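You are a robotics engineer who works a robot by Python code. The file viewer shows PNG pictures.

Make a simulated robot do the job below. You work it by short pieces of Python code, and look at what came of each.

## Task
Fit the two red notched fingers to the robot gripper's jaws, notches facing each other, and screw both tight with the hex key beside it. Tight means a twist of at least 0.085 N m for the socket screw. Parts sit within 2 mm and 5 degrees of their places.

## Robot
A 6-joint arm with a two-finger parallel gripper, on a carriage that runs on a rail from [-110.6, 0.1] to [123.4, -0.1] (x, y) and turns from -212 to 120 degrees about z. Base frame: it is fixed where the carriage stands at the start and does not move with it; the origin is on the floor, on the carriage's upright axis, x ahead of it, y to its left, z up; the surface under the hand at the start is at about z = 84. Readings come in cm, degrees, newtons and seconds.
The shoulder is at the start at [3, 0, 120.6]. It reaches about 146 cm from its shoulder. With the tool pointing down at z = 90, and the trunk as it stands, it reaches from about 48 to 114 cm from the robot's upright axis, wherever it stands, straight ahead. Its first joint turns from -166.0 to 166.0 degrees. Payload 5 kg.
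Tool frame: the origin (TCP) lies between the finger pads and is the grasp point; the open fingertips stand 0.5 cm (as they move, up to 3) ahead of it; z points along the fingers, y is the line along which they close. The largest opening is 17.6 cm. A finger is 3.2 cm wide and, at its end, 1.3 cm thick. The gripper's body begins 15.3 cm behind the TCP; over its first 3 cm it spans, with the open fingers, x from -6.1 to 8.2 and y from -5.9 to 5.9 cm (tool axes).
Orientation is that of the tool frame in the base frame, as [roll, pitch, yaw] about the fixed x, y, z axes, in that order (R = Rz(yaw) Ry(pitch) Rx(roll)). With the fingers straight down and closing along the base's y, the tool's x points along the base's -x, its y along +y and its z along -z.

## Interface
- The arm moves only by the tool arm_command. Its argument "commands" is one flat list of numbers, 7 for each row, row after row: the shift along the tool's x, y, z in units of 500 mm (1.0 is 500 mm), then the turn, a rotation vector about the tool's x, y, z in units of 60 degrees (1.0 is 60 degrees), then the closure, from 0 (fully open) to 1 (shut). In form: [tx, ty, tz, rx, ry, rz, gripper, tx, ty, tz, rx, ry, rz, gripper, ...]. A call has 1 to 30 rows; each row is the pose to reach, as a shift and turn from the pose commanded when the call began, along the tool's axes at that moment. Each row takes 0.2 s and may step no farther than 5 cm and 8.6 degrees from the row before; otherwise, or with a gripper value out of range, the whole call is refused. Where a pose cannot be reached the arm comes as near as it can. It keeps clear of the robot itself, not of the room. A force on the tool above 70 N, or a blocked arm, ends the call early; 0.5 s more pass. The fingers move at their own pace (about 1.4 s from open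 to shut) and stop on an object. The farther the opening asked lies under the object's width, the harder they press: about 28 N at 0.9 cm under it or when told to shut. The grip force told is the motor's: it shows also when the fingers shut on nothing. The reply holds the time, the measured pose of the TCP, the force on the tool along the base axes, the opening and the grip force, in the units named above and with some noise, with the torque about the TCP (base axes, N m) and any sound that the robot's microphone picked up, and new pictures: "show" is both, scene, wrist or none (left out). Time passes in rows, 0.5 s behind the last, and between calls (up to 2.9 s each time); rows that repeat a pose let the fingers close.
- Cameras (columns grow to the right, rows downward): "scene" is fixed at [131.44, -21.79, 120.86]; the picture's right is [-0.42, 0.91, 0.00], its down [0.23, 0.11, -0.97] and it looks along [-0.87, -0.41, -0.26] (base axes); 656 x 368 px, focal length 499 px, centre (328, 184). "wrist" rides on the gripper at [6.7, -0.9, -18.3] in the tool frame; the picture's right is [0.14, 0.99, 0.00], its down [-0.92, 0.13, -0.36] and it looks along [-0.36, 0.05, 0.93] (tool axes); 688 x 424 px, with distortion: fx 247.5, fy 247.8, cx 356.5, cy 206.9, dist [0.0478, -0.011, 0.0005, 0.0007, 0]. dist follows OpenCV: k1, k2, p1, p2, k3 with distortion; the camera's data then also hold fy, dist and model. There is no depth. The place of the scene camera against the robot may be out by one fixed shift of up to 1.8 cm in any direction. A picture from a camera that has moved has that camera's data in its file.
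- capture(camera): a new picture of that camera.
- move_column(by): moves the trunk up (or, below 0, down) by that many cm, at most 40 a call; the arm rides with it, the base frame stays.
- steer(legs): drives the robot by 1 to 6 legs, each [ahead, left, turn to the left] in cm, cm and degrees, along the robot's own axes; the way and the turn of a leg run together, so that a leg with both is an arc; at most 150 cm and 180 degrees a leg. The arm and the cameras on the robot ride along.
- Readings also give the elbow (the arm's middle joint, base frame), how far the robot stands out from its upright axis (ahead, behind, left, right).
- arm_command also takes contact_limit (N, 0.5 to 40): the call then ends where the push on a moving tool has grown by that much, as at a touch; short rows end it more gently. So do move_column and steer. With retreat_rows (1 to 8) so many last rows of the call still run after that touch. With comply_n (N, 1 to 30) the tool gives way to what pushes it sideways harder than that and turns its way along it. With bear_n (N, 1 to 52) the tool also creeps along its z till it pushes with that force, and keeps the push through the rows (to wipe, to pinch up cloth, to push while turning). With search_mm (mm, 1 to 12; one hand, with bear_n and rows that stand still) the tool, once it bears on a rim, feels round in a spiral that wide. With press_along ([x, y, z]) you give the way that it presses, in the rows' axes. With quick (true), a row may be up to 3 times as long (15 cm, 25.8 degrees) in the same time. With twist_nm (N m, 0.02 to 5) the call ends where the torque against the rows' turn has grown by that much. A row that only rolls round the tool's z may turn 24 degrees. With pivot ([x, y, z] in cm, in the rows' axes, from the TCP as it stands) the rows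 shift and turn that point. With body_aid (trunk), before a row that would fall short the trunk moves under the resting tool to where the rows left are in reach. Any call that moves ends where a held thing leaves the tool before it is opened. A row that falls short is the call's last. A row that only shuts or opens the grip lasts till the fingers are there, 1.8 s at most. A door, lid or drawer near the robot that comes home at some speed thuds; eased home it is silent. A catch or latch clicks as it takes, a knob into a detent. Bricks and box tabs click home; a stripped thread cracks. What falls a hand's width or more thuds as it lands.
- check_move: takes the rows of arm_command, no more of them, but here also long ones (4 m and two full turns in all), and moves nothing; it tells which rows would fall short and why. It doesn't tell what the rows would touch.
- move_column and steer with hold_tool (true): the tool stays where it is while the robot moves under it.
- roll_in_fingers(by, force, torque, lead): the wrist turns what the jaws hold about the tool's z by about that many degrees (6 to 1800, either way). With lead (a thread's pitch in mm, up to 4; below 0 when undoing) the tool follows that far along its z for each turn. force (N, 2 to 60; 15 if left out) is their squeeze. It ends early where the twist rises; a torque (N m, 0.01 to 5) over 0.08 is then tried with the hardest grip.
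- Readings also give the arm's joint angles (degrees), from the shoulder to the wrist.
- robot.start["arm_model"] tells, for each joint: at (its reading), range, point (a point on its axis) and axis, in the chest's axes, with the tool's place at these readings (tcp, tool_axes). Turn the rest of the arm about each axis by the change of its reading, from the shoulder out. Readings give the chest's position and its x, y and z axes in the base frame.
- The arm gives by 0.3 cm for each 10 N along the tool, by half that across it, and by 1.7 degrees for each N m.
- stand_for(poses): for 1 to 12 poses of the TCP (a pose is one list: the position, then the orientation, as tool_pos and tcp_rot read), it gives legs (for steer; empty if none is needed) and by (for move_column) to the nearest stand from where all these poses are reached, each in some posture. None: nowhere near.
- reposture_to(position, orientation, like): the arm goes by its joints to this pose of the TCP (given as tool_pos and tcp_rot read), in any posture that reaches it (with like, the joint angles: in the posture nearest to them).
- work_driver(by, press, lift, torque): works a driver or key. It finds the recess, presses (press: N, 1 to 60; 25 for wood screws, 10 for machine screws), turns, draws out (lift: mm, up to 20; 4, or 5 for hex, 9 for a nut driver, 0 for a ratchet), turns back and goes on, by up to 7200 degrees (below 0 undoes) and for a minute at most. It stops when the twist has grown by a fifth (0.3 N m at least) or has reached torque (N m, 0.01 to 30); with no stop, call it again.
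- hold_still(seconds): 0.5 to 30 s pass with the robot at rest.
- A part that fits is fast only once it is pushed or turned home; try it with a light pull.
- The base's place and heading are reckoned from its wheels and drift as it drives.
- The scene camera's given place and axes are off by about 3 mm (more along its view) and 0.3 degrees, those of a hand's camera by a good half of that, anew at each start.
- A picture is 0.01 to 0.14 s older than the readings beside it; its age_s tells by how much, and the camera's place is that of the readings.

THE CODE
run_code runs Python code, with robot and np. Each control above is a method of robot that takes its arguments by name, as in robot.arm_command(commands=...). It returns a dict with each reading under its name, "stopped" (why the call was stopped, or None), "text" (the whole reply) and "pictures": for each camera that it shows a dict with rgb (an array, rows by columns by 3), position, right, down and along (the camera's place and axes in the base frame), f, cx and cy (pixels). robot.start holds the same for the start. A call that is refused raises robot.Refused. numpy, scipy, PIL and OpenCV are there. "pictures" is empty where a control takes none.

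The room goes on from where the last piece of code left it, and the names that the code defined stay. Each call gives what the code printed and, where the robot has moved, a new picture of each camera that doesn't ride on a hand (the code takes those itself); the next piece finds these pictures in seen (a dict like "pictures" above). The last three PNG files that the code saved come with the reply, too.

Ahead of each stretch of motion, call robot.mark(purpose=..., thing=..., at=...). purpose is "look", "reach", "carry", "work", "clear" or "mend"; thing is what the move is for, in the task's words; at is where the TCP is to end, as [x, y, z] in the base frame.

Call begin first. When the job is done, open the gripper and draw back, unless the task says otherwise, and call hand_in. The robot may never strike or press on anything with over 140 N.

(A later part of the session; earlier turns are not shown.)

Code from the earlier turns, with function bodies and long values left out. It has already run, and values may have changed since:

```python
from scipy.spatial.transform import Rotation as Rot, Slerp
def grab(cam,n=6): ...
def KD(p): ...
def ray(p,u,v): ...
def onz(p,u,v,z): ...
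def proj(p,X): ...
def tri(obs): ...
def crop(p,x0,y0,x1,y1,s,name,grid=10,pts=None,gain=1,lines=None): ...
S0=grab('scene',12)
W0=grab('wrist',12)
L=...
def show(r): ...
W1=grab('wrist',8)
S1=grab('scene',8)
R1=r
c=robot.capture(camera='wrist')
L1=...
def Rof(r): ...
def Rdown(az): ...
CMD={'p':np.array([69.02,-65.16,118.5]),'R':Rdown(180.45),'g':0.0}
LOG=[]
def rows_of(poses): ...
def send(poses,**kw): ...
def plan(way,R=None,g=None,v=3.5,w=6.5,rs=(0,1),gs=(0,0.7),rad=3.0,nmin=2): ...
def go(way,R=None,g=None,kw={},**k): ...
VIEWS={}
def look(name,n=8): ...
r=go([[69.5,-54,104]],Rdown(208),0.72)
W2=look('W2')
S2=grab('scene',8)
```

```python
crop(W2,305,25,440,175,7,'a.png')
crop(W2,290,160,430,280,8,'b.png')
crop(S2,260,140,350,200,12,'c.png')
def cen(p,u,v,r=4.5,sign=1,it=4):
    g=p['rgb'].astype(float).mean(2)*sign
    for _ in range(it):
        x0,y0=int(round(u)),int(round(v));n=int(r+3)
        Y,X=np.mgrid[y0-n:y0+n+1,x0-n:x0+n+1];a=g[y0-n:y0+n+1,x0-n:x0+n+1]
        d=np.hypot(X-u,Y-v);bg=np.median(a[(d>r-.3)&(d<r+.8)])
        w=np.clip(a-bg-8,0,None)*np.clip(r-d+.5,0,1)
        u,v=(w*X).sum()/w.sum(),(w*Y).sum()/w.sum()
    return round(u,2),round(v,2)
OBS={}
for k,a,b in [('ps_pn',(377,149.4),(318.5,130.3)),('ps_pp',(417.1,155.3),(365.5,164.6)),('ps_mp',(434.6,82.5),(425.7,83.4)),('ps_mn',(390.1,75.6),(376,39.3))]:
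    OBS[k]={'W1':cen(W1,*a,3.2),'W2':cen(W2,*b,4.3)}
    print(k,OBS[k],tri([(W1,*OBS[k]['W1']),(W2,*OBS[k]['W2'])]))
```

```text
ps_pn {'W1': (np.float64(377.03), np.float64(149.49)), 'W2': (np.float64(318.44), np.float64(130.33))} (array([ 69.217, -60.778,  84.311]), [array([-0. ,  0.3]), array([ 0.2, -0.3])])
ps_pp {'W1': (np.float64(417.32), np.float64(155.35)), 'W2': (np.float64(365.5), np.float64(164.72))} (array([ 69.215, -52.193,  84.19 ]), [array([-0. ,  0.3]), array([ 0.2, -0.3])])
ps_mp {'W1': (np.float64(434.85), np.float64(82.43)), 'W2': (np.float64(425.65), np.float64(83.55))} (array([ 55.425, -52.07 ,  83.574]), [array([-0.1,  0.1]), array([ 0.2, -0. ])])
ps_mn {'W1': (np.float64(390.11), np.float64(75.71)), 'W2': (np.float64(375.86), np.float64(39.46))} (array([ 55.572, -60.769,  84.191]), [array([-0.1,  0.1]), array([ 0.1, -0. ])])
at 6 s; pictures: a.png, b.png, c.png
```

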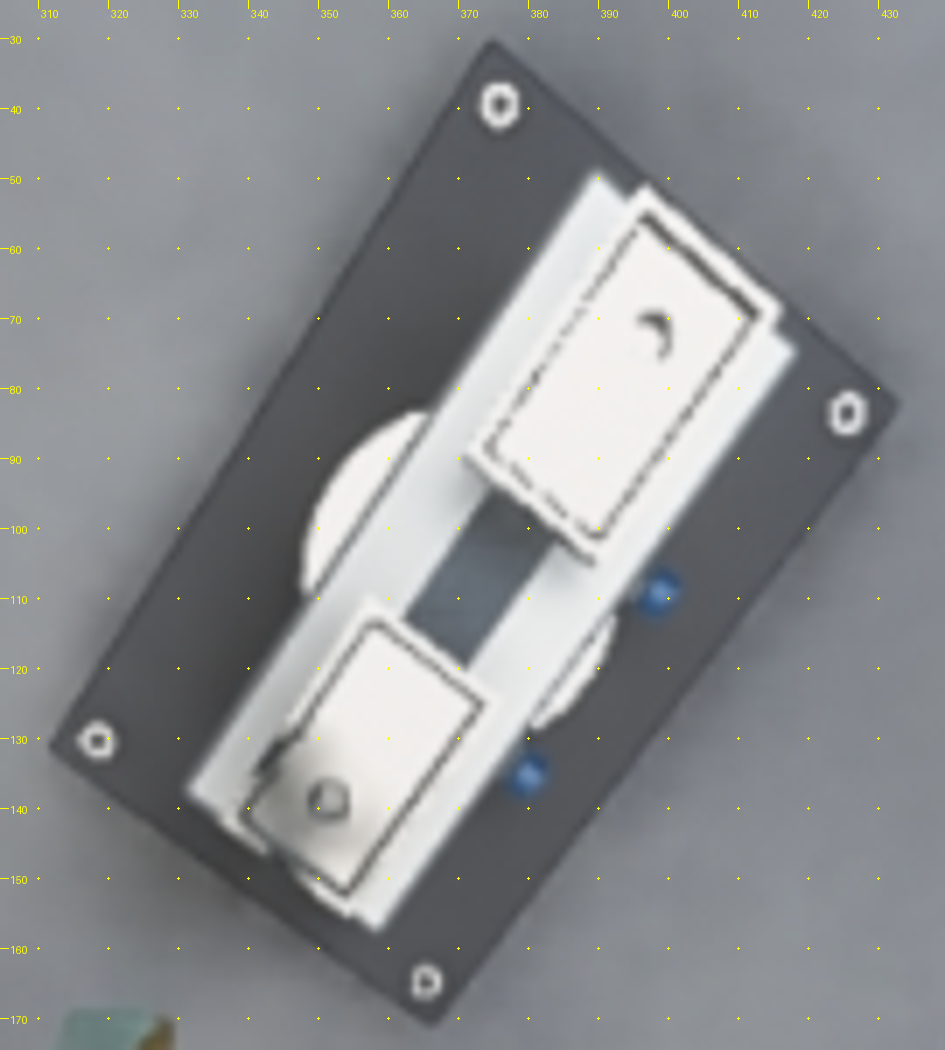

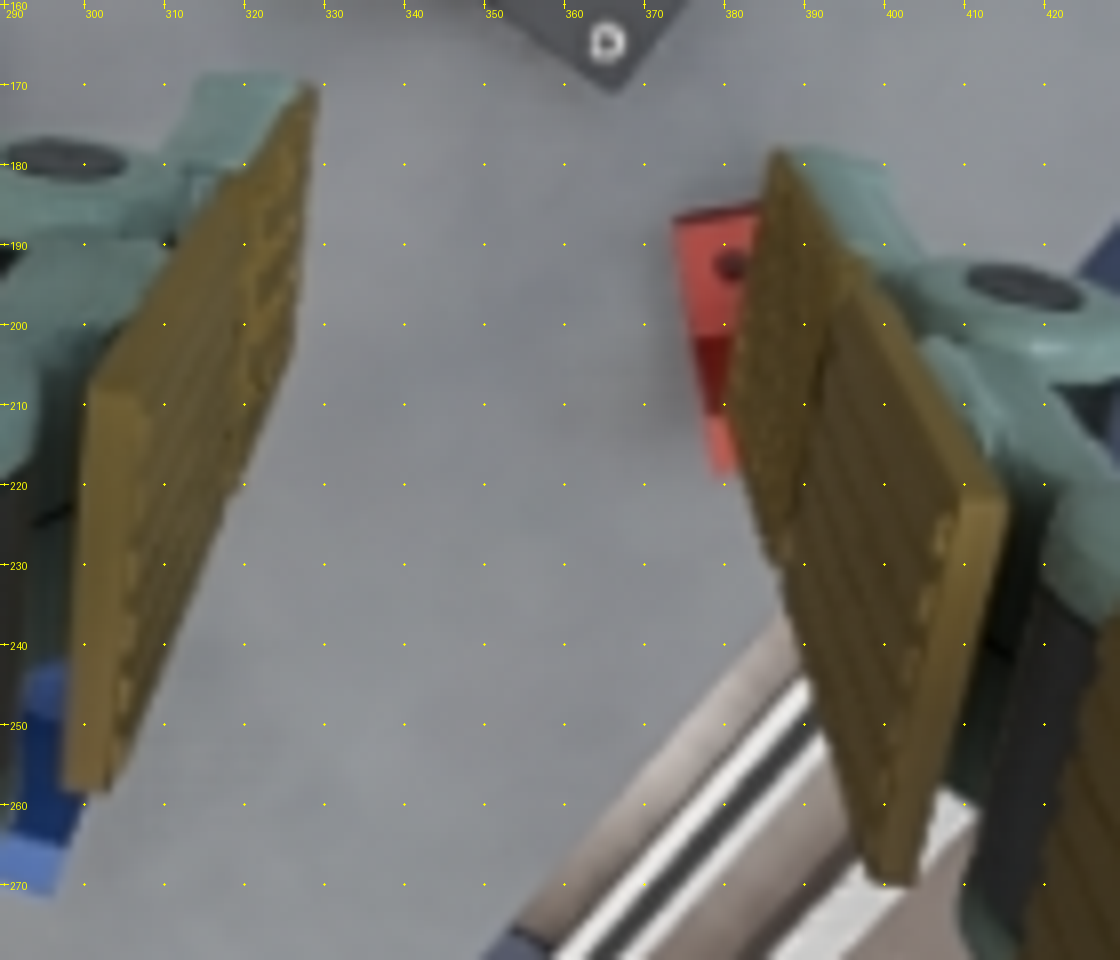

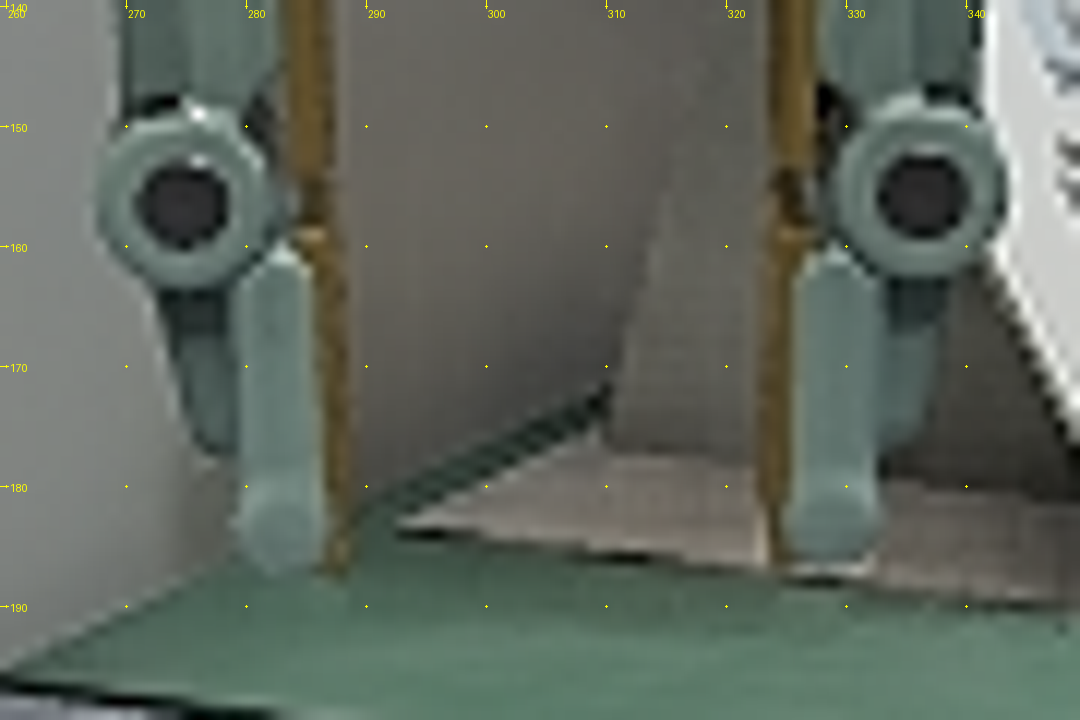

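```python
def tool_ray(p,u,v):
    R=p['cmd']['R'].inv(); return R.apply(p['position']-p['cmd']['p']),R.apply(ray(p,u,v))
def tool_on(p,u,v,ax,val):
    o,d=tool_ray(p,u,v); return o+d*(val-o[ax])/d[ax]
for uv,y in [((329.2,170.3),-2.49),((326.2,203),-2.49),((386.3,178.2),2.49),((380.3,210.5),2.49)]:
    print(tool_on(W2,*uv,1,y))
for z in (2,2.5,3):
    print(z,proj(S2,[CMD['p']+CMD['R'].apply([-1.6,y,z]) for y in(-2.49,2.49)]))
for nm in('W1','W2'):
    p=VIEWS[nm];Ri=p['cmd']['R'].inv();print(Ri.apply(p['position']-p['cmd']['p']),Ri.apply([p['right'],p['down'],p['along']]))
Ri=Rdown(180).inv();print(Ri.apply([W0['right'],W0['down'],W0['along']]))
crop(S1,155,0,325,70,8,'a.png');crop(S0,330,0,440,65,10,'b.png');crop(W1,195,155,510,270,4,'c.png')
```

```text
[ 1.553 -2.49   3.502]
[-1.714 -2.49   3.903]
[1.811 2.49  2.394]
[-1.163  2.49   2.342]
2 [[290.866 188.247]
 [326.022 187.779]]
2.5 [[290.934 191.646]
 [326.026 191.168]]
3 [[291.002 195.032]
 [326.03  194.544]]
[  6.747  -0.827 -18.28 ] [[ 0.138  0.99   0.001]
 [-0.923  0.129 -0.362]
 [-0.359  0.049  0.932]]
[  6.681  -0.808 -18.23 ] [[ 0.139  0.99  -0.002]
 [-0.925  0.129 -0.358]
 [-0.354  0.052  0.934]]
[[ 0.138  0.99  -0.   ]
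 [-0.923  0.129 -0.363]
 [-0.36   0.051  0.932]]
at 6 s; pictures: a.png, b.png, c.png
```

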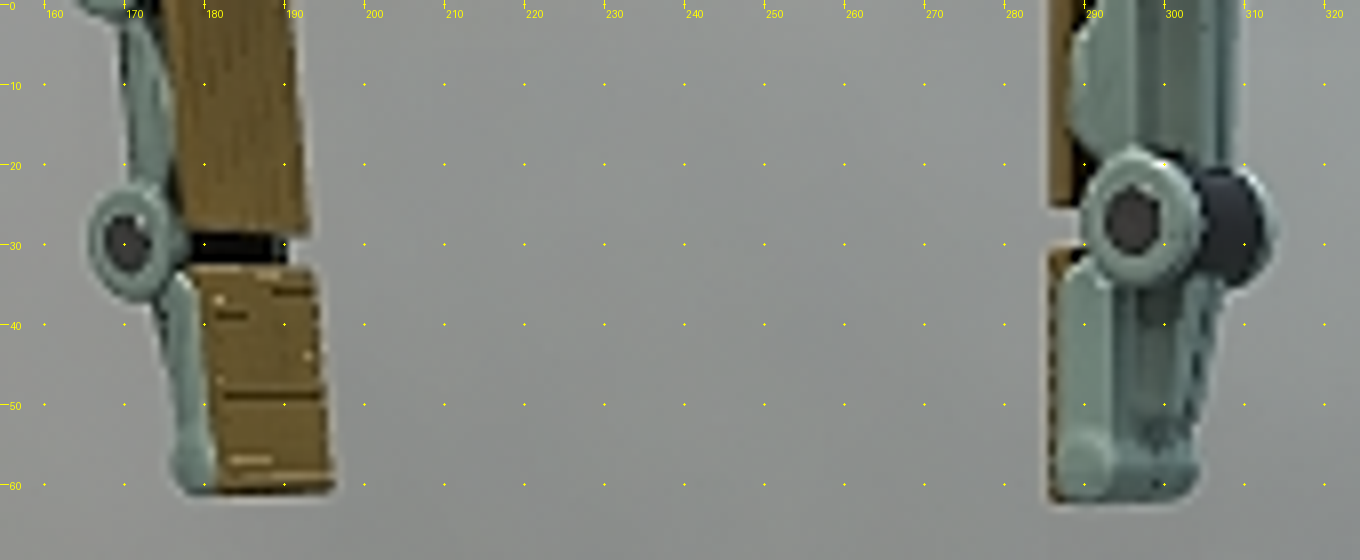

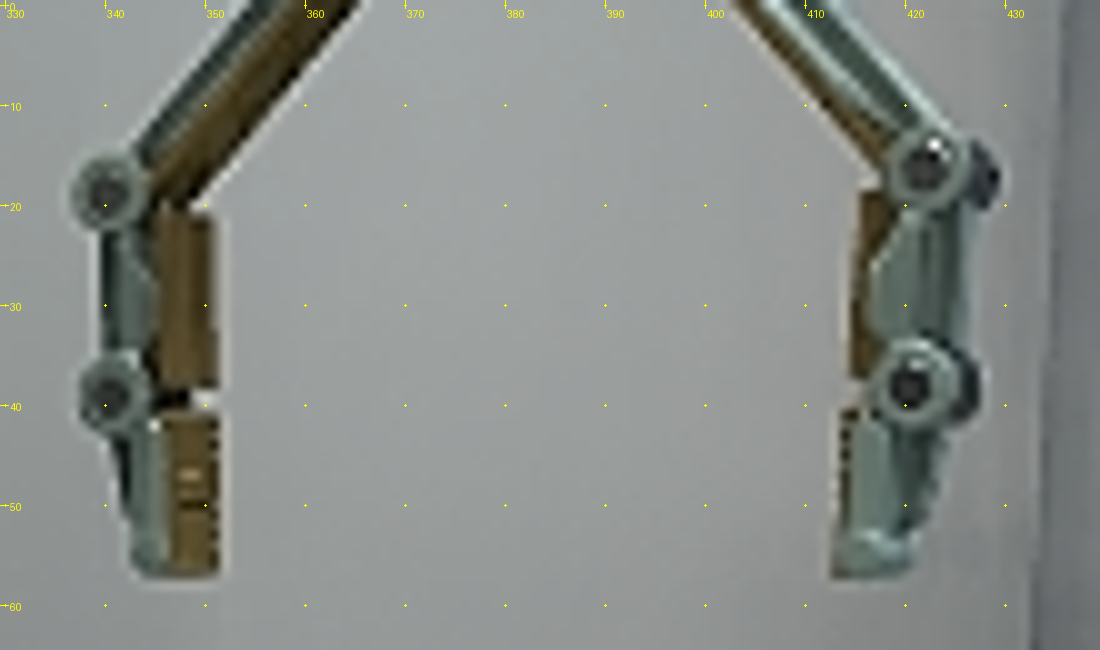

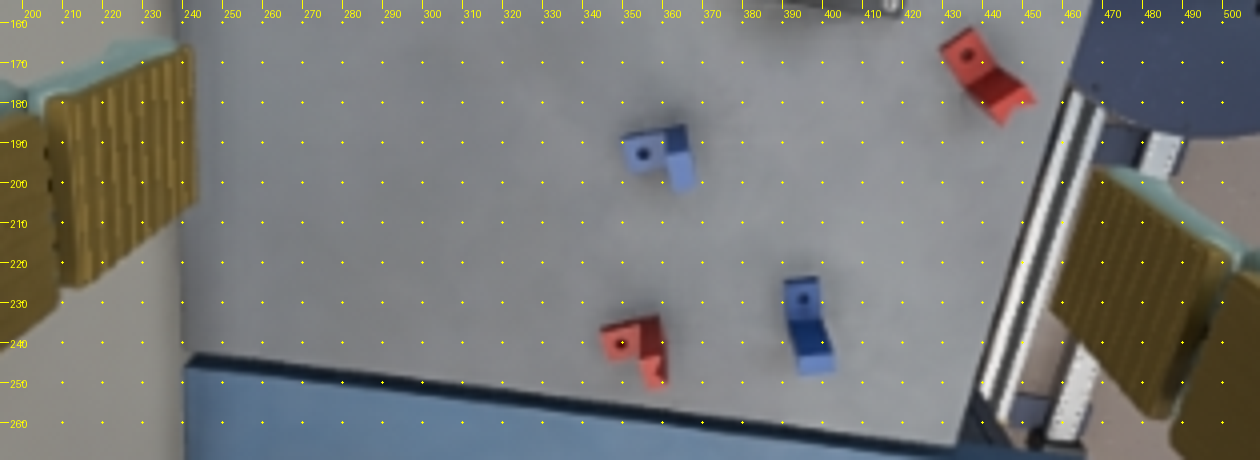

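```python
from scipy.optimize import least_squares
M0p=np.array([6.70,-0.85,-18.27]); M0R=Rot.from_matrix(np.array([[0.1384,0.9904,0.0],[-0.923,0.129,-0.3626],[-0.3592,0.0502,0.9319]]).T)
W0['cmd']={'p':np.array([5.61,-65.22,118.5]),'R':Rdown(180)};W0['read']=robot.start;VIEWS['W0']=W0
def camR(p): return Rot.from_matrix(np.array([p['right'],p['down'],p['along']]).T)
def toolprior(p):
    Rc=camR(p)*M0R.inv(); pc=p['position']-Rc.apply(M0p)
    Rr=Rof(p['read']); pr=np.array(p['read']['tool_pos'])
    return (pc+pr)/2, Rot.concatenate([Rc,Rr]).mean([2,1])
def mkcam(p,pos,R):
    q=dict(p);m=R.as_matrix();q.update(position=pos,right=m[:,0],down=m[:,1],along=m[:,2]);return q
PAR={}   # name:(value,prior,sigma)
def par(n,v,s): 
    v=np.atleast_1d(np.array(v,float)); PAR[n]=[v.copy(),v.copy(),np.ones(len(v))*s]
par('s_p',[0,0,0],1.0);par('s_r',[0,0,0],0.25);par('m_p',[0,0,0],0.15);par('m_r',[0,0,0],0.2);par('drift',[0,0,0],0.7)
def addview(n): par('v_'+n,np.zeros(6),np.array([.05,.05,.05,.08,.08,.08]))
def V(): return {k:v[0] for k,v in PAR.items()}
TP={}
def toolpose(n,v=None):
    v=v or V()
    if n not in TP: TP[n]=toolprior(VIEWS[n])
    p,R=TP[n]; d=v.get('v_'+n,np.zeros(6))
    p=p+d[:3];R=Rot.from_rotvec(d[3:],degrees=True)*R
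    if n=='W0':
        D=Rot.from_euler('z',v['drift'][2],degrees=True);c=np.array([62,0,0]);p=D.apply(p-c)+c+[v['drift'][0],v['drift'][1],0];R=D*R
    return p,R
def cam(n,v=None):
    v=v or V()
    if n=='S': return mkcam(S0,S0['position']+v['s_p'],Rot.from_rotvec(v['s_r'],degrees=True)*camR(S0))
    p,R=toolpose(n,v) if n!='T' else (np.zeros(3),Rot.identity())
    return mkcam(VIEWS.get(n,W0),p+R.apply(M0p+v['m_p']),R*Rot.from_rotvec(v['m_r'],degrees=True)*M0R)
OB=[]  # (cam, label, fn(v)->world point, uv, sigma)
def ob(c,label,uv,s=0.4,fn=None):
    global OB
    OB[:]=[o for o in OB if (o[0],o[1])!=(c,label)]
    OB.append((c,label,fn or FN.get(label) or (lambda v,l=label:v[l]),np.array(uv,float),s))
FN={};EXTRA=[]
def fproj(p,X):
    c=(np.atleast_2d(X)-p['position'])@np.array([p['right'],p['down'],p['along']]).T
    x=c[:,0]/c[:,2];y=c[:,1]/c[:,2];k1,k2,p1,p2,_=p.get('dist',np.zeros(5));r2=x*x+y*y;f=1+k1*r2+k2*r2*r2
    return np.c_[p['f']*(x*f+2*p1*x*y+p2*(r2+2*x*x))+p['cx'],p.get('fy',p['f'])*(y*f+p1*(r2+2*y*y)+2*p2*x*y)+p['cy']]
def solve(showp=None,thr=2):
    keys=list(PAR);sz=np.cumsum([0]+[len(PAR[k][0]) for k in keys])
    x0,pr,sg=[np.concatenate([PAR[k][i] for k in keys]) for i in range(3)]
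    un=lambda x:{k:x[sz[i]:sz[i+1]] for i,k in enumerate(keys)}
    cs=sorted({o[0] for o in OB});grp={c:[o for o in OB if o[0]==c] for c in cs}
    def f(x):
        v=un(x);res=[]
        for c in cs:
            g=grp[c];res.append(((fproj(cam(c,v),np.array([o[2](v) for o in g]))-[o[3] for o in g])/np.array([[o[4]] for o in g])).ravel())
        return np.concatenate(res+[(x-pr)/sg]+[np.atleast_1d(e(v)) for e in EXTRA])
    s=least_squares(f,x0,method='lm');sd=un(np.sqrt(np.diag(np.linalg.inv(s.jac.T@s.jac))))
    for k,val in un(s.x).items():
        PAR[k][0]=val
        if showp is None or k in showp: print(k,val,'+-',sd[k])
    i=0
    for c in cs:
        for o in grp[c]:
            e=s.fun[i:i+2];i+=2
            if np.abs(e).max()>thr: print('  res',c,o[1],e*o[4])
    print('chi2',2*s.cost,'n',i)
for n in('W0','W1','W2'):addview(n)
# fixture: centre x,y,yaw ; plate screws ; pockets
par('fix',[62.35,-56.7,0],5);par('ps',[6.7,4.2,85.5],3);par('hole',[4.1,92.8],3);par('pock',[1.4,5.3,1.05,93.0],3);par('plate',[7.5,5,85.3],3);par('table',[84.3],1)
def FX(v,x,y,z):
    a=np.radians(v['fix'][2]);return np.array([v['fix'][0]+x*np.cos(a)-y*np.sin(a),v['fix'][1]+x*np.sin(a)+y*np.cos(a),z])
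for a,sx in(('p',1),('m',-1)):
    FN['hole_'+a]=lambda v,sx=sx:FX(v,sx*v['hole'][0],0,v['hole'][1])
    for b,sy in(('p',1),('n',-1)):
        FN['ps_'+a+b]=lambda v,sx=sx,sy=sy:FX(v,sx*v['ps'][0],sy*v['ps'][1],v['ps'][2])
        FN['pl_'+a+b]=lambda v,sx=sx,sy=sy:FX(v,sx*v['plate'][0],sy*v['plate'][1],v['plate'][2])
        FN['plb_'+a+b]=lambda v,sx=sx,sy=sy:FX(v,sx*v['plate'][0],sy*v['plate'][1],v['table'][0])
        for c,i in(('i',0),('o',1)):
            FN['pk_'+a+b+c]=lambda v,sx=sx,sy=sy,i=i:FX(v,sx*v['pock'][i],sy*v['pock'][2],v['pock'][3])
for k,d in OBS.items():
    for n,uv in d.items(): ob(n,k,uv,0.2)
for k,uv in {'ps_pn':(270.3,275.3),'ps_pp':(317.9,285.4),'ps_mp':(351.2,254.5),'hole_p':(300.7,231.6),'hole_m':(323.9,215.8),'pl_pn':(264,277.2),'pl_pp':(320.7,289.3),'pl_mp':(357.3,254.3),'plb_pn':(264.4,282.6),'plb_pp':(320.5,294.6)}.items(): ob('S',k,uv,0.5)
for k,uv in {'hole_p':(406.3,144.3),'hole_m':(417.8,91.7),'pl_mn':(386.6,70.4),'pl_mp':(439.6,78.7),'pl_pp':(420,159.3),'pl_pn':(372.9,152.2)}.items(): ob('W1',k,uv,0.5)
for k,uv in {'hole_p':(351.4,138.8),'hole_m':(397.7,72.5),'pl_mn':(374.7,29.8),'pl_mp':(433.3,82),'pl_pp':(366.2,171.5),'pl_pn':(311.2,131.2),'pk_pni':(357.8,112.6),'pk_ppi':(373.6,125),'pk_ppo':(353.7,152.6),'pk_pno':(338.6,141),'pk_mpi':(389.8,102.2),'pk_mni':(373.3,88.6),'pk_mno':(396.6,54.8),'pk_mpo':(413.3,69.2)}.items(): ob('W2',k,uv,0.5)
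for k in('redAhole','bluehole','Btop1','Btop2','Btop3','Atop'):
    a,b=L1[k];par(k,tri([(S0,*a),(W1,*b)])[0],10);ob('S',k,a,.5 if 'top' in k else .3);ob('W1',k,b,.6 if 'top' in k else .3)
ob('W2','redAhole',cen(W2,233.7,231.5,3,-1),.3);ob('W2','bluehole',cen(W2,266.3,173.3,3,-1),.3)
for k in('keytip','keyshort','keybend','scr1 foot','scr1 top','scr2 foot','scr2 top','yellow'):
    a,b=L[k];par(k,tri([(S0,*a),(W0,*b)])[0],10);ob('S',k,a,.6);ob('W0',k,b,.6)
ob('W0','ps_mp',(377,334.3),.5)
EXTRA.append(lambda v:np.array([v['scr1 foot'][2]-v['table'][0],v['scr2 foot'][2]-v['table'][0],v['keytip'][2]-.22-v['table'][0],v['keybend'][2]-.22-v['table'][0],v['keyshort'][2]-.22-v['table'][0]])/0.1)
par('tipo',[1.6,8.795,0.5],np.array([.05,.03,.05]));par('tip5',[1.6,2.49,2.9],np.array([.05,.03,.2]))
def tip(n,k,sx,sy): 
    def f(v):
        q=v[k]*[sx,sy,1]
        if n=='T': return q
        p,R=toolpose(n,v);return p+R.apply(q)
    return f
for sx,sy,uv in[(1,-1,(329.2,170.3)),(-1,-1,(326.2,203)),(1,1,(386.1,178.2)),(-1,1,(380.3,210.5))]: ob('T',f't5{sx}{sy}',uv,.6,tip('T','tip5',sx,sy))
for sx,sy,uv in[(1,-1,(242.5,165.8)),(-1,-1,(244.3,204.3)),(1,1,(468.7,196.7)),(-1,1,(457,232))]: ob('T',f'to{sx}{sy}',uv,.8,tip('T','tipo',sx,sy))
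for n,k,sx,sy,uv in[('W2','tip5',-1,-1,(288.3,187.5)),('W2','tip5',-1,1,(323.4,187)),('W1','tipo',1,-1,(196.3,60.8)),('W1','tipo',-1,1,(285.4,62.3)),('W0','tipo',1,-1,(351.5,57.1)),('W0','tipo',-1,1,(412.5,57.3))]: ob('S',f'{n}{k}{sx}{sy}',uv,.6,tip(n,k,sx,sy))
solve()
```

```text
s_p [-0.196  0.299 -1.421] +- [0.269 0.234 0.173]
s_r [-0.096  0.083 -0.036] +- [0.122 0.092 0.153]
m_p [ 0.03  -0.029  0.013] +- [0.046 0.05  0.075]
m_r [-0.085 -0.069 -0.04 ] +- [0.105 0.097 0.12 ]
drift [0.153 0.001 0.075] +- [0.343 0.206 0.226]
v_W0 [ 0.001  0.    -0.001 -0.002 -0.003 -0.001] +- [0.05  0.05  0.048 0.078 0.077 0.079]
v_W1 [ 0.008  0.038  0.006  0.039 -0.016 -0.042] +- [0.043 0.043 0.044 0.069 0.069 0.067]
v_W2 [-0.009 -0.039  0.    -0.013  0.002  0.04 ] +- [0.043 0.043 0.045 0.072 0.069 0.067]
fix [ 62.419 -56.53    0.076] +- [0.061 0.057 0.144]
ps [ 6.698  4.204 85.027] +- [0.026 0.019 0.141]
hole [ 4.179 92.234] +- [0.033 0.126]
pock [ 1.465  5.324  1.126 92.253] +- [0.033 0.08  0.025 0.406]
plate [ 7.433  4.96  84.879] +- [0.036 0.029 0.144]
table [83.96] +- [0.144]
redAhole [ 91.141 -63.383  84.656] +- [0.109 0.086 0.148]
bluehole [ 79.174 -63.779  84.679] +- [0.079 0.072 0.145]
Btop1 [ 73.797 -46.408  88.897] +- [0.123 0.099 0.153]
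Btop2 [ 72.35  -45.034  88.876] +- [0.123 0.1   0.154]
Btop3 [ 71.571 -45.918  88.889] +- [0.121 0.099 0.153]
Atop [ 91.512 -61.732  88.879] +- [0.136 0.122 0.155]
keytip [ 43.422 -49.096  84.157] +- [0.221 0.145 0.159]
keyshort [ 33.774 -51.243  84.169] +- [0.234 0.158 0.16 ]
keybend [ 34.286 -48.154  84.167] +- [0.234 0.159 0.16 ]
scr1 foot [ 41.037 -56.266  83.96 ] +- [0.223 0.148 0.159]
scr1 top [ 41.095 -56.27   85.885] +- [0.223 0.146 0.175]
scr2 foot [ 55.174 -78.786  83.938] +- [0.216 0.173 0.16 ]
scr2 top [ 55.17  -78.715  85.813] +- [0.216 0.173 0.178]
yellow [ 39.52  -61.528  85.541] +- [0.226 0.151 0.179]
tipo [1.583 8.81  0.483] +- [0.027 0.025 0.047]
tip5 [1.558 2.508 3.071] +- [0.025 0.02  0.087]
chi2 26.366190603676245 n 166
at 6 s; pictures: none, as the robot has not moved
```

```python
robot.mark(purpose='reach',thing='red notched finger',at=[72.68,-46.16,89.3])
print(robot.check_move(commands=rows_of([([72.68,-46.16,93.5],Rdown(226.5),.72),([72.68,-46.16,89],Rdown(226.5),.72)]))['text'])
r=go([[72.68,-46.16,98],[72.68,-46.16,93.5]],Rdown(226.5))
W3=look('W3');S3=grab('scene',8);addview('W3')
crop(W3,0,0,688,424,2,'a.png',grid=50)
crop(W3,325,120,400,200,12,'b.png')
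```

```text
every row is in reach
{'stopped': None, 'time_s': 7.5, 'tool_pos': [72.61, -46.17, 93.51], 'tcp_rot': [179.9, -0.2, -133.6], 'contact_force': [0.4, 0.5, 0.3], 'ft_torque': [-0.03, 0.02, 0.01], 'finger_gap': 4.98, 'grasp_force': 0.0, 'joint angles': [82.1, 32.0, 0.0, 143.1, -2.5, 4.8, -125.6]}
  cmd [ 72.68 -46.16  93.5 ] meas-cmd [-0.07 -0.01  0.01] [-0.076  0.21  -0.1  ]
at 8 s; pictures: scene, a.png, b.png
```

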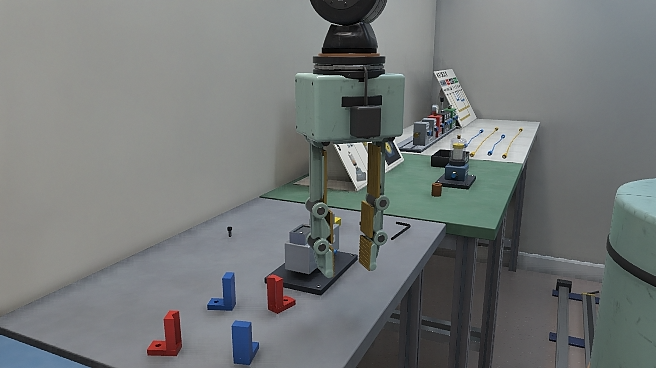

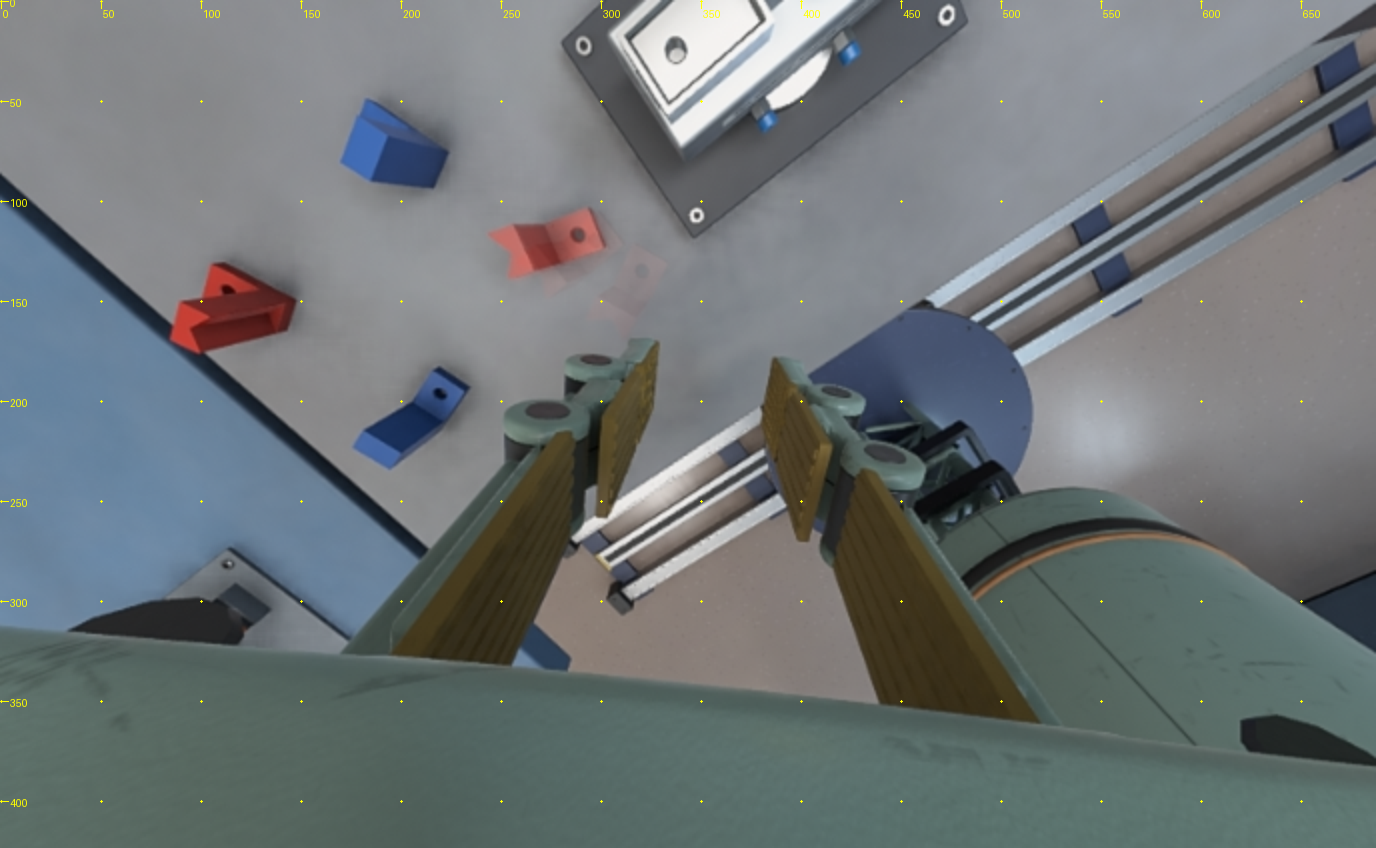

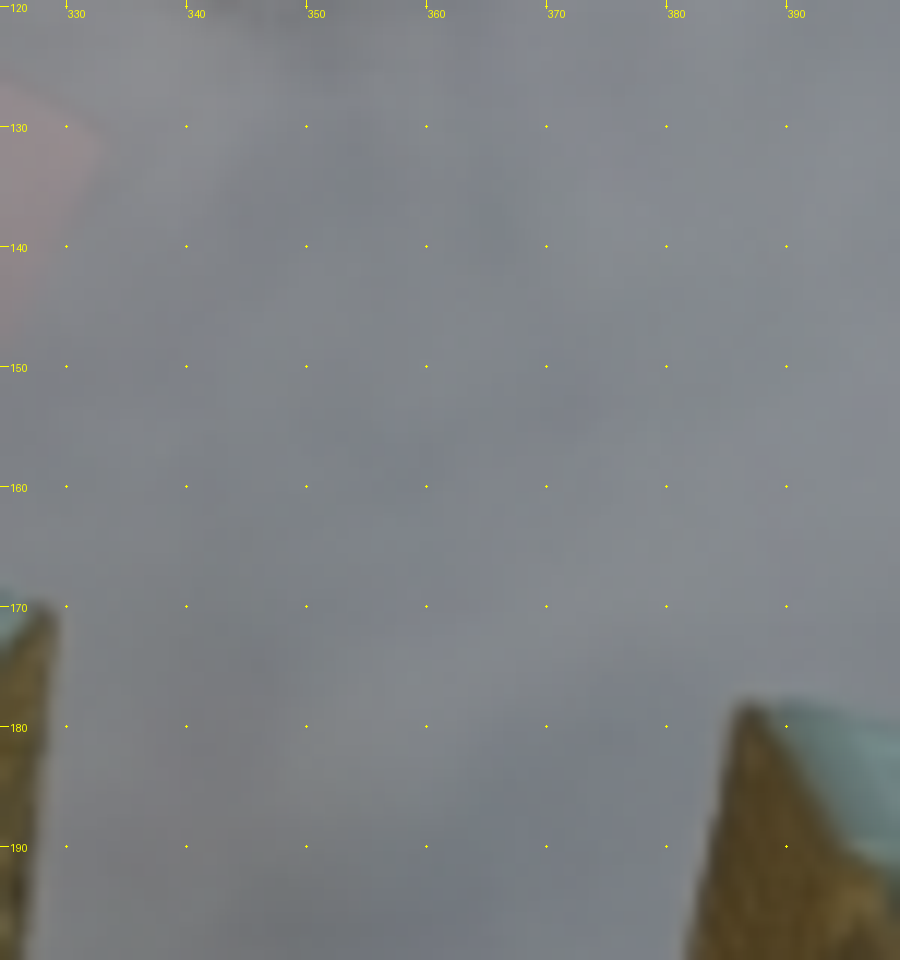

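```python
print(r['text'])
Wa=grab('wrist',3);W3=look('W3');S3=grab('scene',8)
print(np.abs(Wa['rgb'].astype(int)-W3['rgb']).max())
crop(W3,235,90,315,150,14,'a.png')
crop(S3,255,265,305,325,14,'b.png')
crop(W3,270,0,400,125,8,'c.png')
```

```text
time_s: 7.5
tool_pos: [72.61, -46.17, 93.51]
tcp_rot: [179.9, -0.2, -133.6]
contact_force: [0.4, 0.5, 0.3]
ft_torque: [-0.03, 0.02, 0.01]
finger_gap: 4.98
grasp_force: 0.0
joint angles: [82.1, 32.0, 0.0, 143.1, -2.5, 4.8, -125.6]
elbow: [71.44, -37.65, 173.14]
joints allow a turn about the tool's z of: [300.0, -50.0]
trunk travel left (down, up): [-17.3, 17.7]
robot x, y, heading: [62.74, -0.37, 0.5]
stands out: [83.6, 196.6, 33.0, 54.0]
chest position: [62.81, 0.07, 120.52]
chest axes: [[1.0, 0.0074, -0.0001], [-0.0074, 1.0, -0.0002], [0.0001, 0.0003, 1.0]]
14
at 8 s; pictures: a.png, b.png, c.png
```

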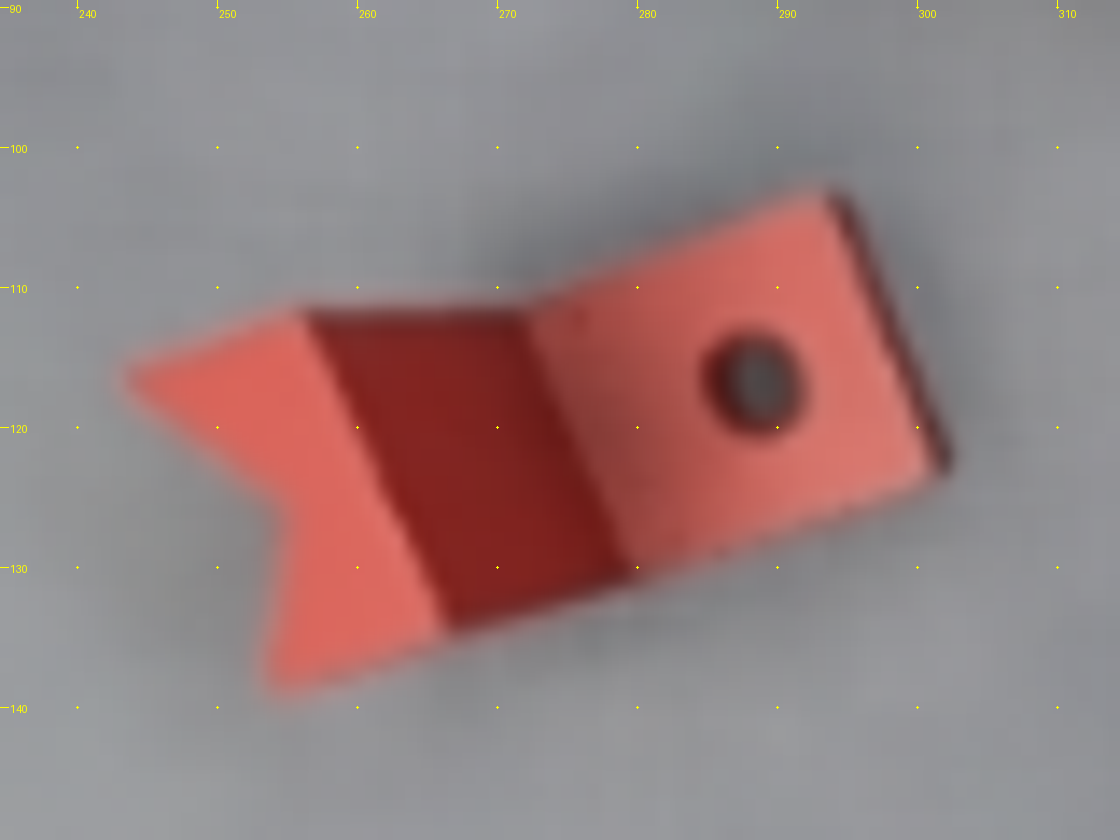

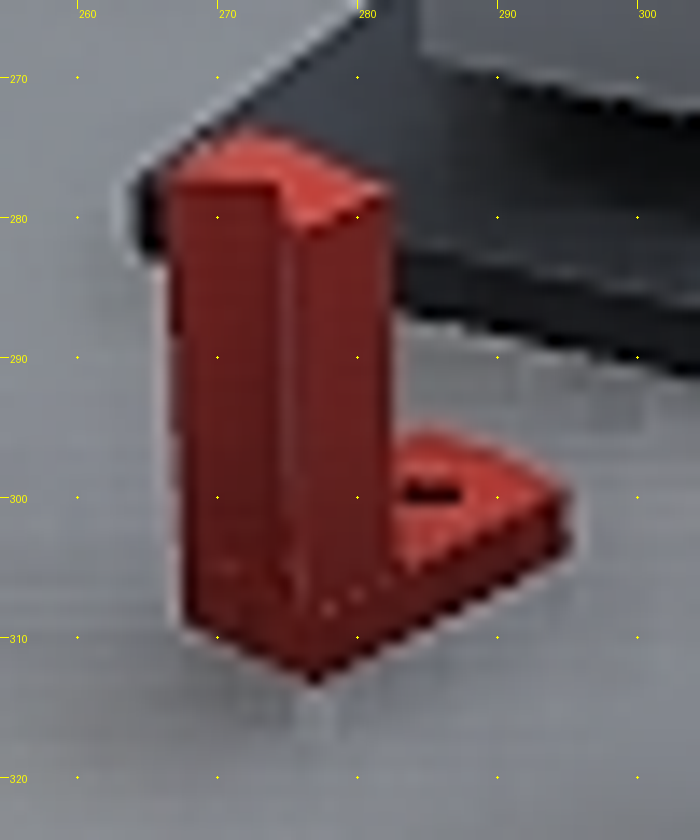

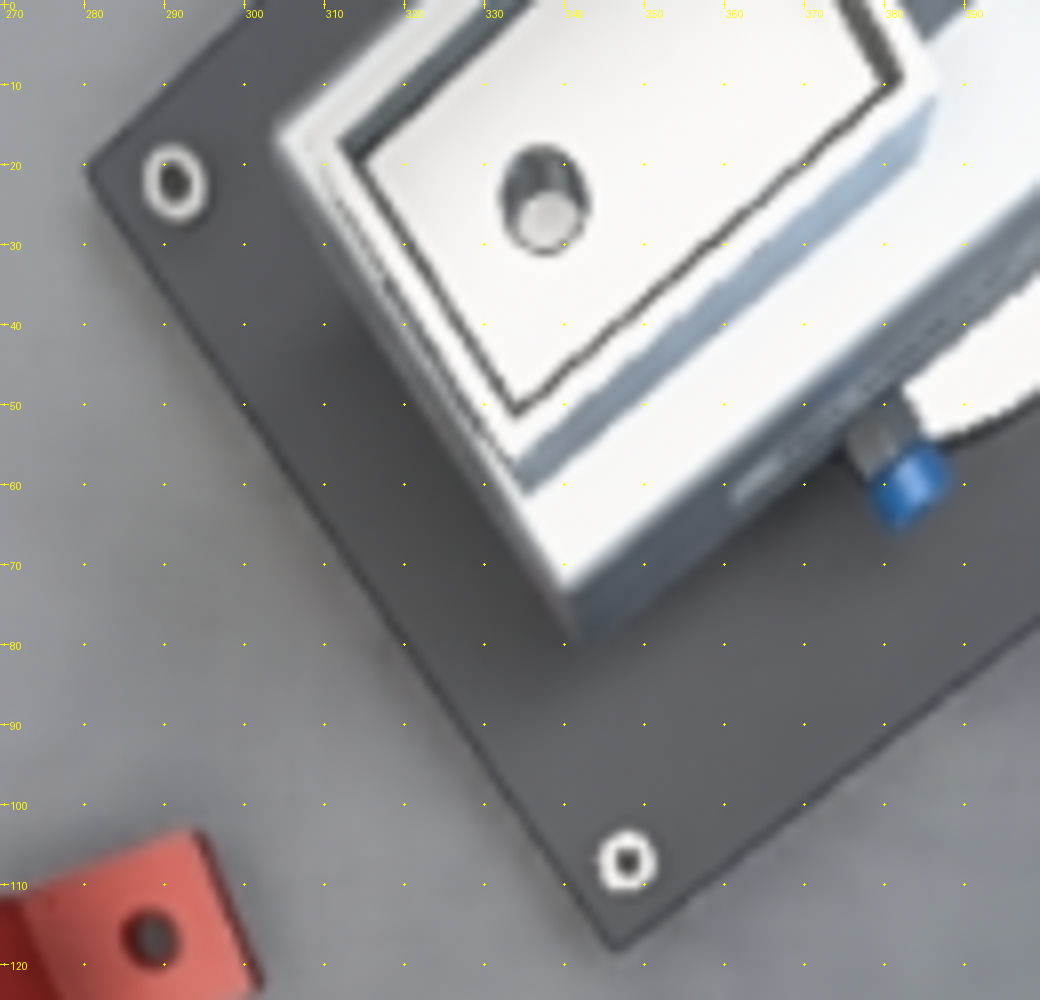

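```python
for k,uv,rr in[('ps_pn',(291.3,22.2),6.5),('ps_pp',(347.9,107),5.5)]: ob('W3',k,cen(W3,*uv,rr),.25)
ob('W3','ps_mp',(473,7.3),.5)
for k,uv in {'hole_p':(337.6,24.3),'pl_pn':(279.6,21),'pl_pp':(346.6,118.7),'pk_ppo':(333.8,51.7),'pk_pno':(311.3,17),'pk_ppi':(382.7,9.8)}.items(): ob('W3',k,uv,.5)
par('fd',[-1.1,1.4,2.6,1.0,0.7,4.9,2.05],0.3)   # back, upright back, front, half width, foot h, height, notch
def fpt(v,name):
    d=v['fd']
    if name=='hole': return np.array([0,0,d[4]])
    if name=='notch': return np.array([d[6],0,d[5]])
    return np.array([d['buf'.index(name[0])],d[3]*(1 if name[1]=='l' else -1),{'0':0,'1':d[4],'2':d[5]}[name[2]]])
def ontable(key,name):
    def f(v):
        x,y,a=v[key];a=np.radians(a);q=fpt(v,name)
        return np.array([x+q[0]*np.cos(a)-q[1]*np.sin(a),y+q[0]*np.sin(a)+q[1]*np.cos(a),q[2]+v['table'][0]])
    return f
h=onz(cam('W3'),288.3,116.8,84.7);print(h)
par('B',[h[0],h[1],-20],30)
for k,uv in {'hole':(288.3,116.8),'notch':(255.2,125.8),'fr2':(242.4,116.2),'fl2':(253.2,139.6),'ur2':(255.6,111.3),'ul2':(266.6,135),'ur1':(271.8,111.3),'ul1':(279.8,131),'br1':(293,102.6),'bl1':(301,123.6)}.items(): ob('W3','B'+k,uv,.25 if k=='hole' else .45,ontable('B',k))
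for k,uv in {'hole':(285.2,299.7),'fr2':(265.8,277.3),'fl2':(275.8,281.4),'ul2':(282.7,278),'ur2':(272.3,273.6),'fl0':(276.8,313.6),'fr0':(267.3,309),'bl0':(295.3,303.8),'bl1':(295.3,299.2)}.items(): ob('S','B'+k,uv,.5,ontable('B',k))
solve(['B','fd','fix','hole','pock','table','m_p','m_r','v_W3','tip5','ps'])
crop(W3,75,120,160,185,12,'a.png')
```

```text
[ 74.653 -55.08   84.7  ]
m_p [ 0.063 -0.015 -0.009] +- [0.041 0.04  0.07 ]
m_r [-0.061 -0.136 -0.075] +- [0.08  0.086 0.112]
fix [ 62.464 -56.51    0.122] +- [0.048 0.044 0.13 ]
ps [ 6.702  4.2   85.012] +- [0.021 0.015 0.112]
hole [ 4.192 92.179] +- [0.025 0.103]
pock [ 1.459  5.312  1.139 92.395] +- [0.021 0.024 0.013 0.111]
table [83.942] +- [0.114]
tip5 [1.561 2.51  3.08 ] +- [0.025 0.02  0.083]
v_W3 [-0.046 -0.006 -0.008 -0.013  0.013  0.092] +- [0.038 0.039 0.044 0.073 0.073 0.068]
fd [-1.005  1.381  2.635  1.015  0.771  4.97   1.98 ] +- [0.038 0.033 0.037 0.013 0.06  0.051 0.05 ]
B [ 74.617 -55.074 -16.617] +- [0.055 0.045 0.448]
chi2 83.42975305389942 n 222
at 8 s; pictures: a.png
```

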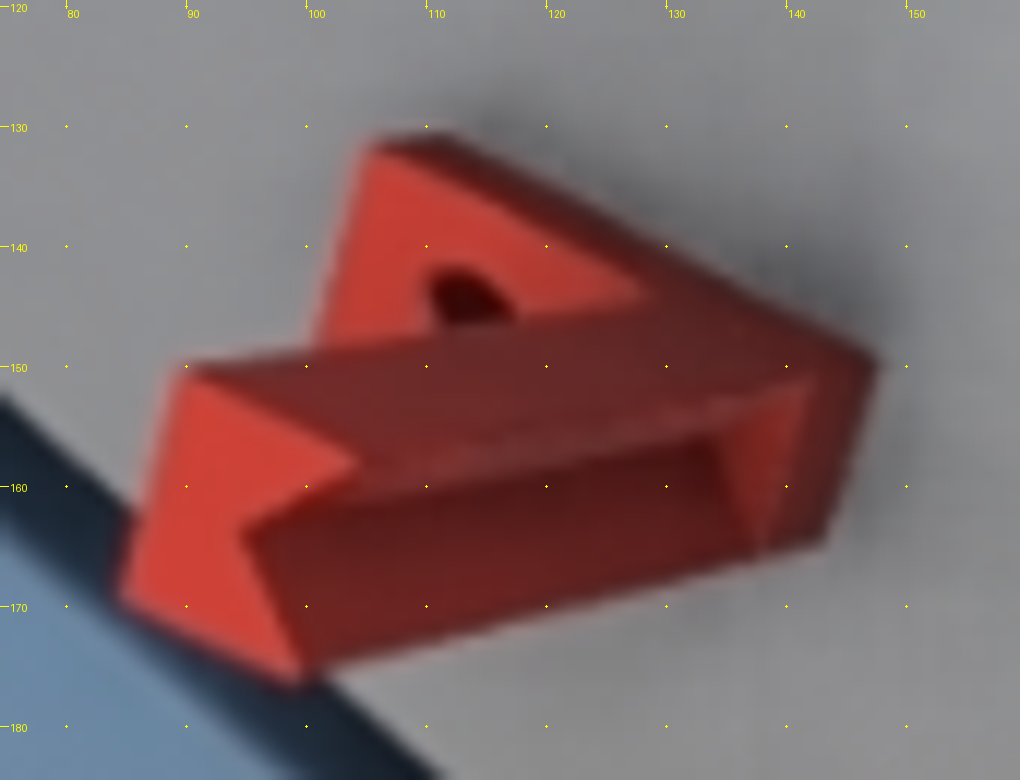

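```python
par('A',[91.1,-63.4,114],30)
for k,uv in {'bl1':(104.8,131.3),'bl0':(111.8,130.3),'fl0':(147.8,149.3),'fr0':(143.3,164.8),'ul2':(89.2,149.8),'fl2':(104.8,157.7),'notch':(94.5,163.8),'fr2':(100,177),'ur2':(84,169.5)}.items(): ob('W3','A'+k,uv,.5,ontable('A',k))
for c,uv in(('S',L1['redAhole'][0]),('W1',L1['redAhole'][1])): ob(c,'Ahole',uv,.4,ontable('A','hole'))
solve(['A','B','fd'])
def upr(key,z,a=2.0):
    x,y,t=PAR[key][0];return np.array([x+a*np.cos(np.radians(t)),y+a*np.sin(np.radians(t)),z])
robot.mark(purpose='mend',thing='red notched finger',at=list(upr('B',89.3)))
r=go([upr('B',94.5),upr('B',93.0)],Rdown(180+PAR['B'][0][2]),rs=(0,0.9),w=7.5)
W4=look('W4');addview('W4')
crop(W4,0,0,688,424,2,'a.png',grid=50)
names=['hole','notch','fr2','fl2','ur2','ul2','ur1','ul1','br1','bl1']
crop(W4,320,130,395,205,12,'b.png',pts=fproj(cam('W4'),np.array([ontable('B',k)(V()) for k in names])))
```

```text
fd [-0.972  1.407  2.667  1.02   0.778  4.937  2.037] +- [0.034 0.029 0.03  0.011 0.04  0.036 0.037]
B [ 74.609 -55.079 -16.692] +- [0.053 0.044 0.442]
A [ 91.247 -63.322 112.704] +- [0.091 0.071 0.596]
chi2 98.72557299478629 n 244
{'stopped': None, 'time_s': 11.6, 'tool_pos': [76.56, -55.63, 92.97], 'tcp_rot': [180.0, -0.2, 163.3], 'contact_force': [-0.4, -0.6, -0.2], 'ft_torque': [0.0, -0.05, -0.01], 'finger_gap': 4.98, 'grasp_force': 0.1, 'joint angles': [79.5, 35.3, 0.0, 131.0, -0.6, 13.7, -61.7]}
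  cmd [ 76.525 -55.654  93.   ] meas-cmd [ 0.035  0.024 -0.03 ] [ 0.057  0.192 -0.008]
at 12 s; pictures: scene, a.png, b.png
```

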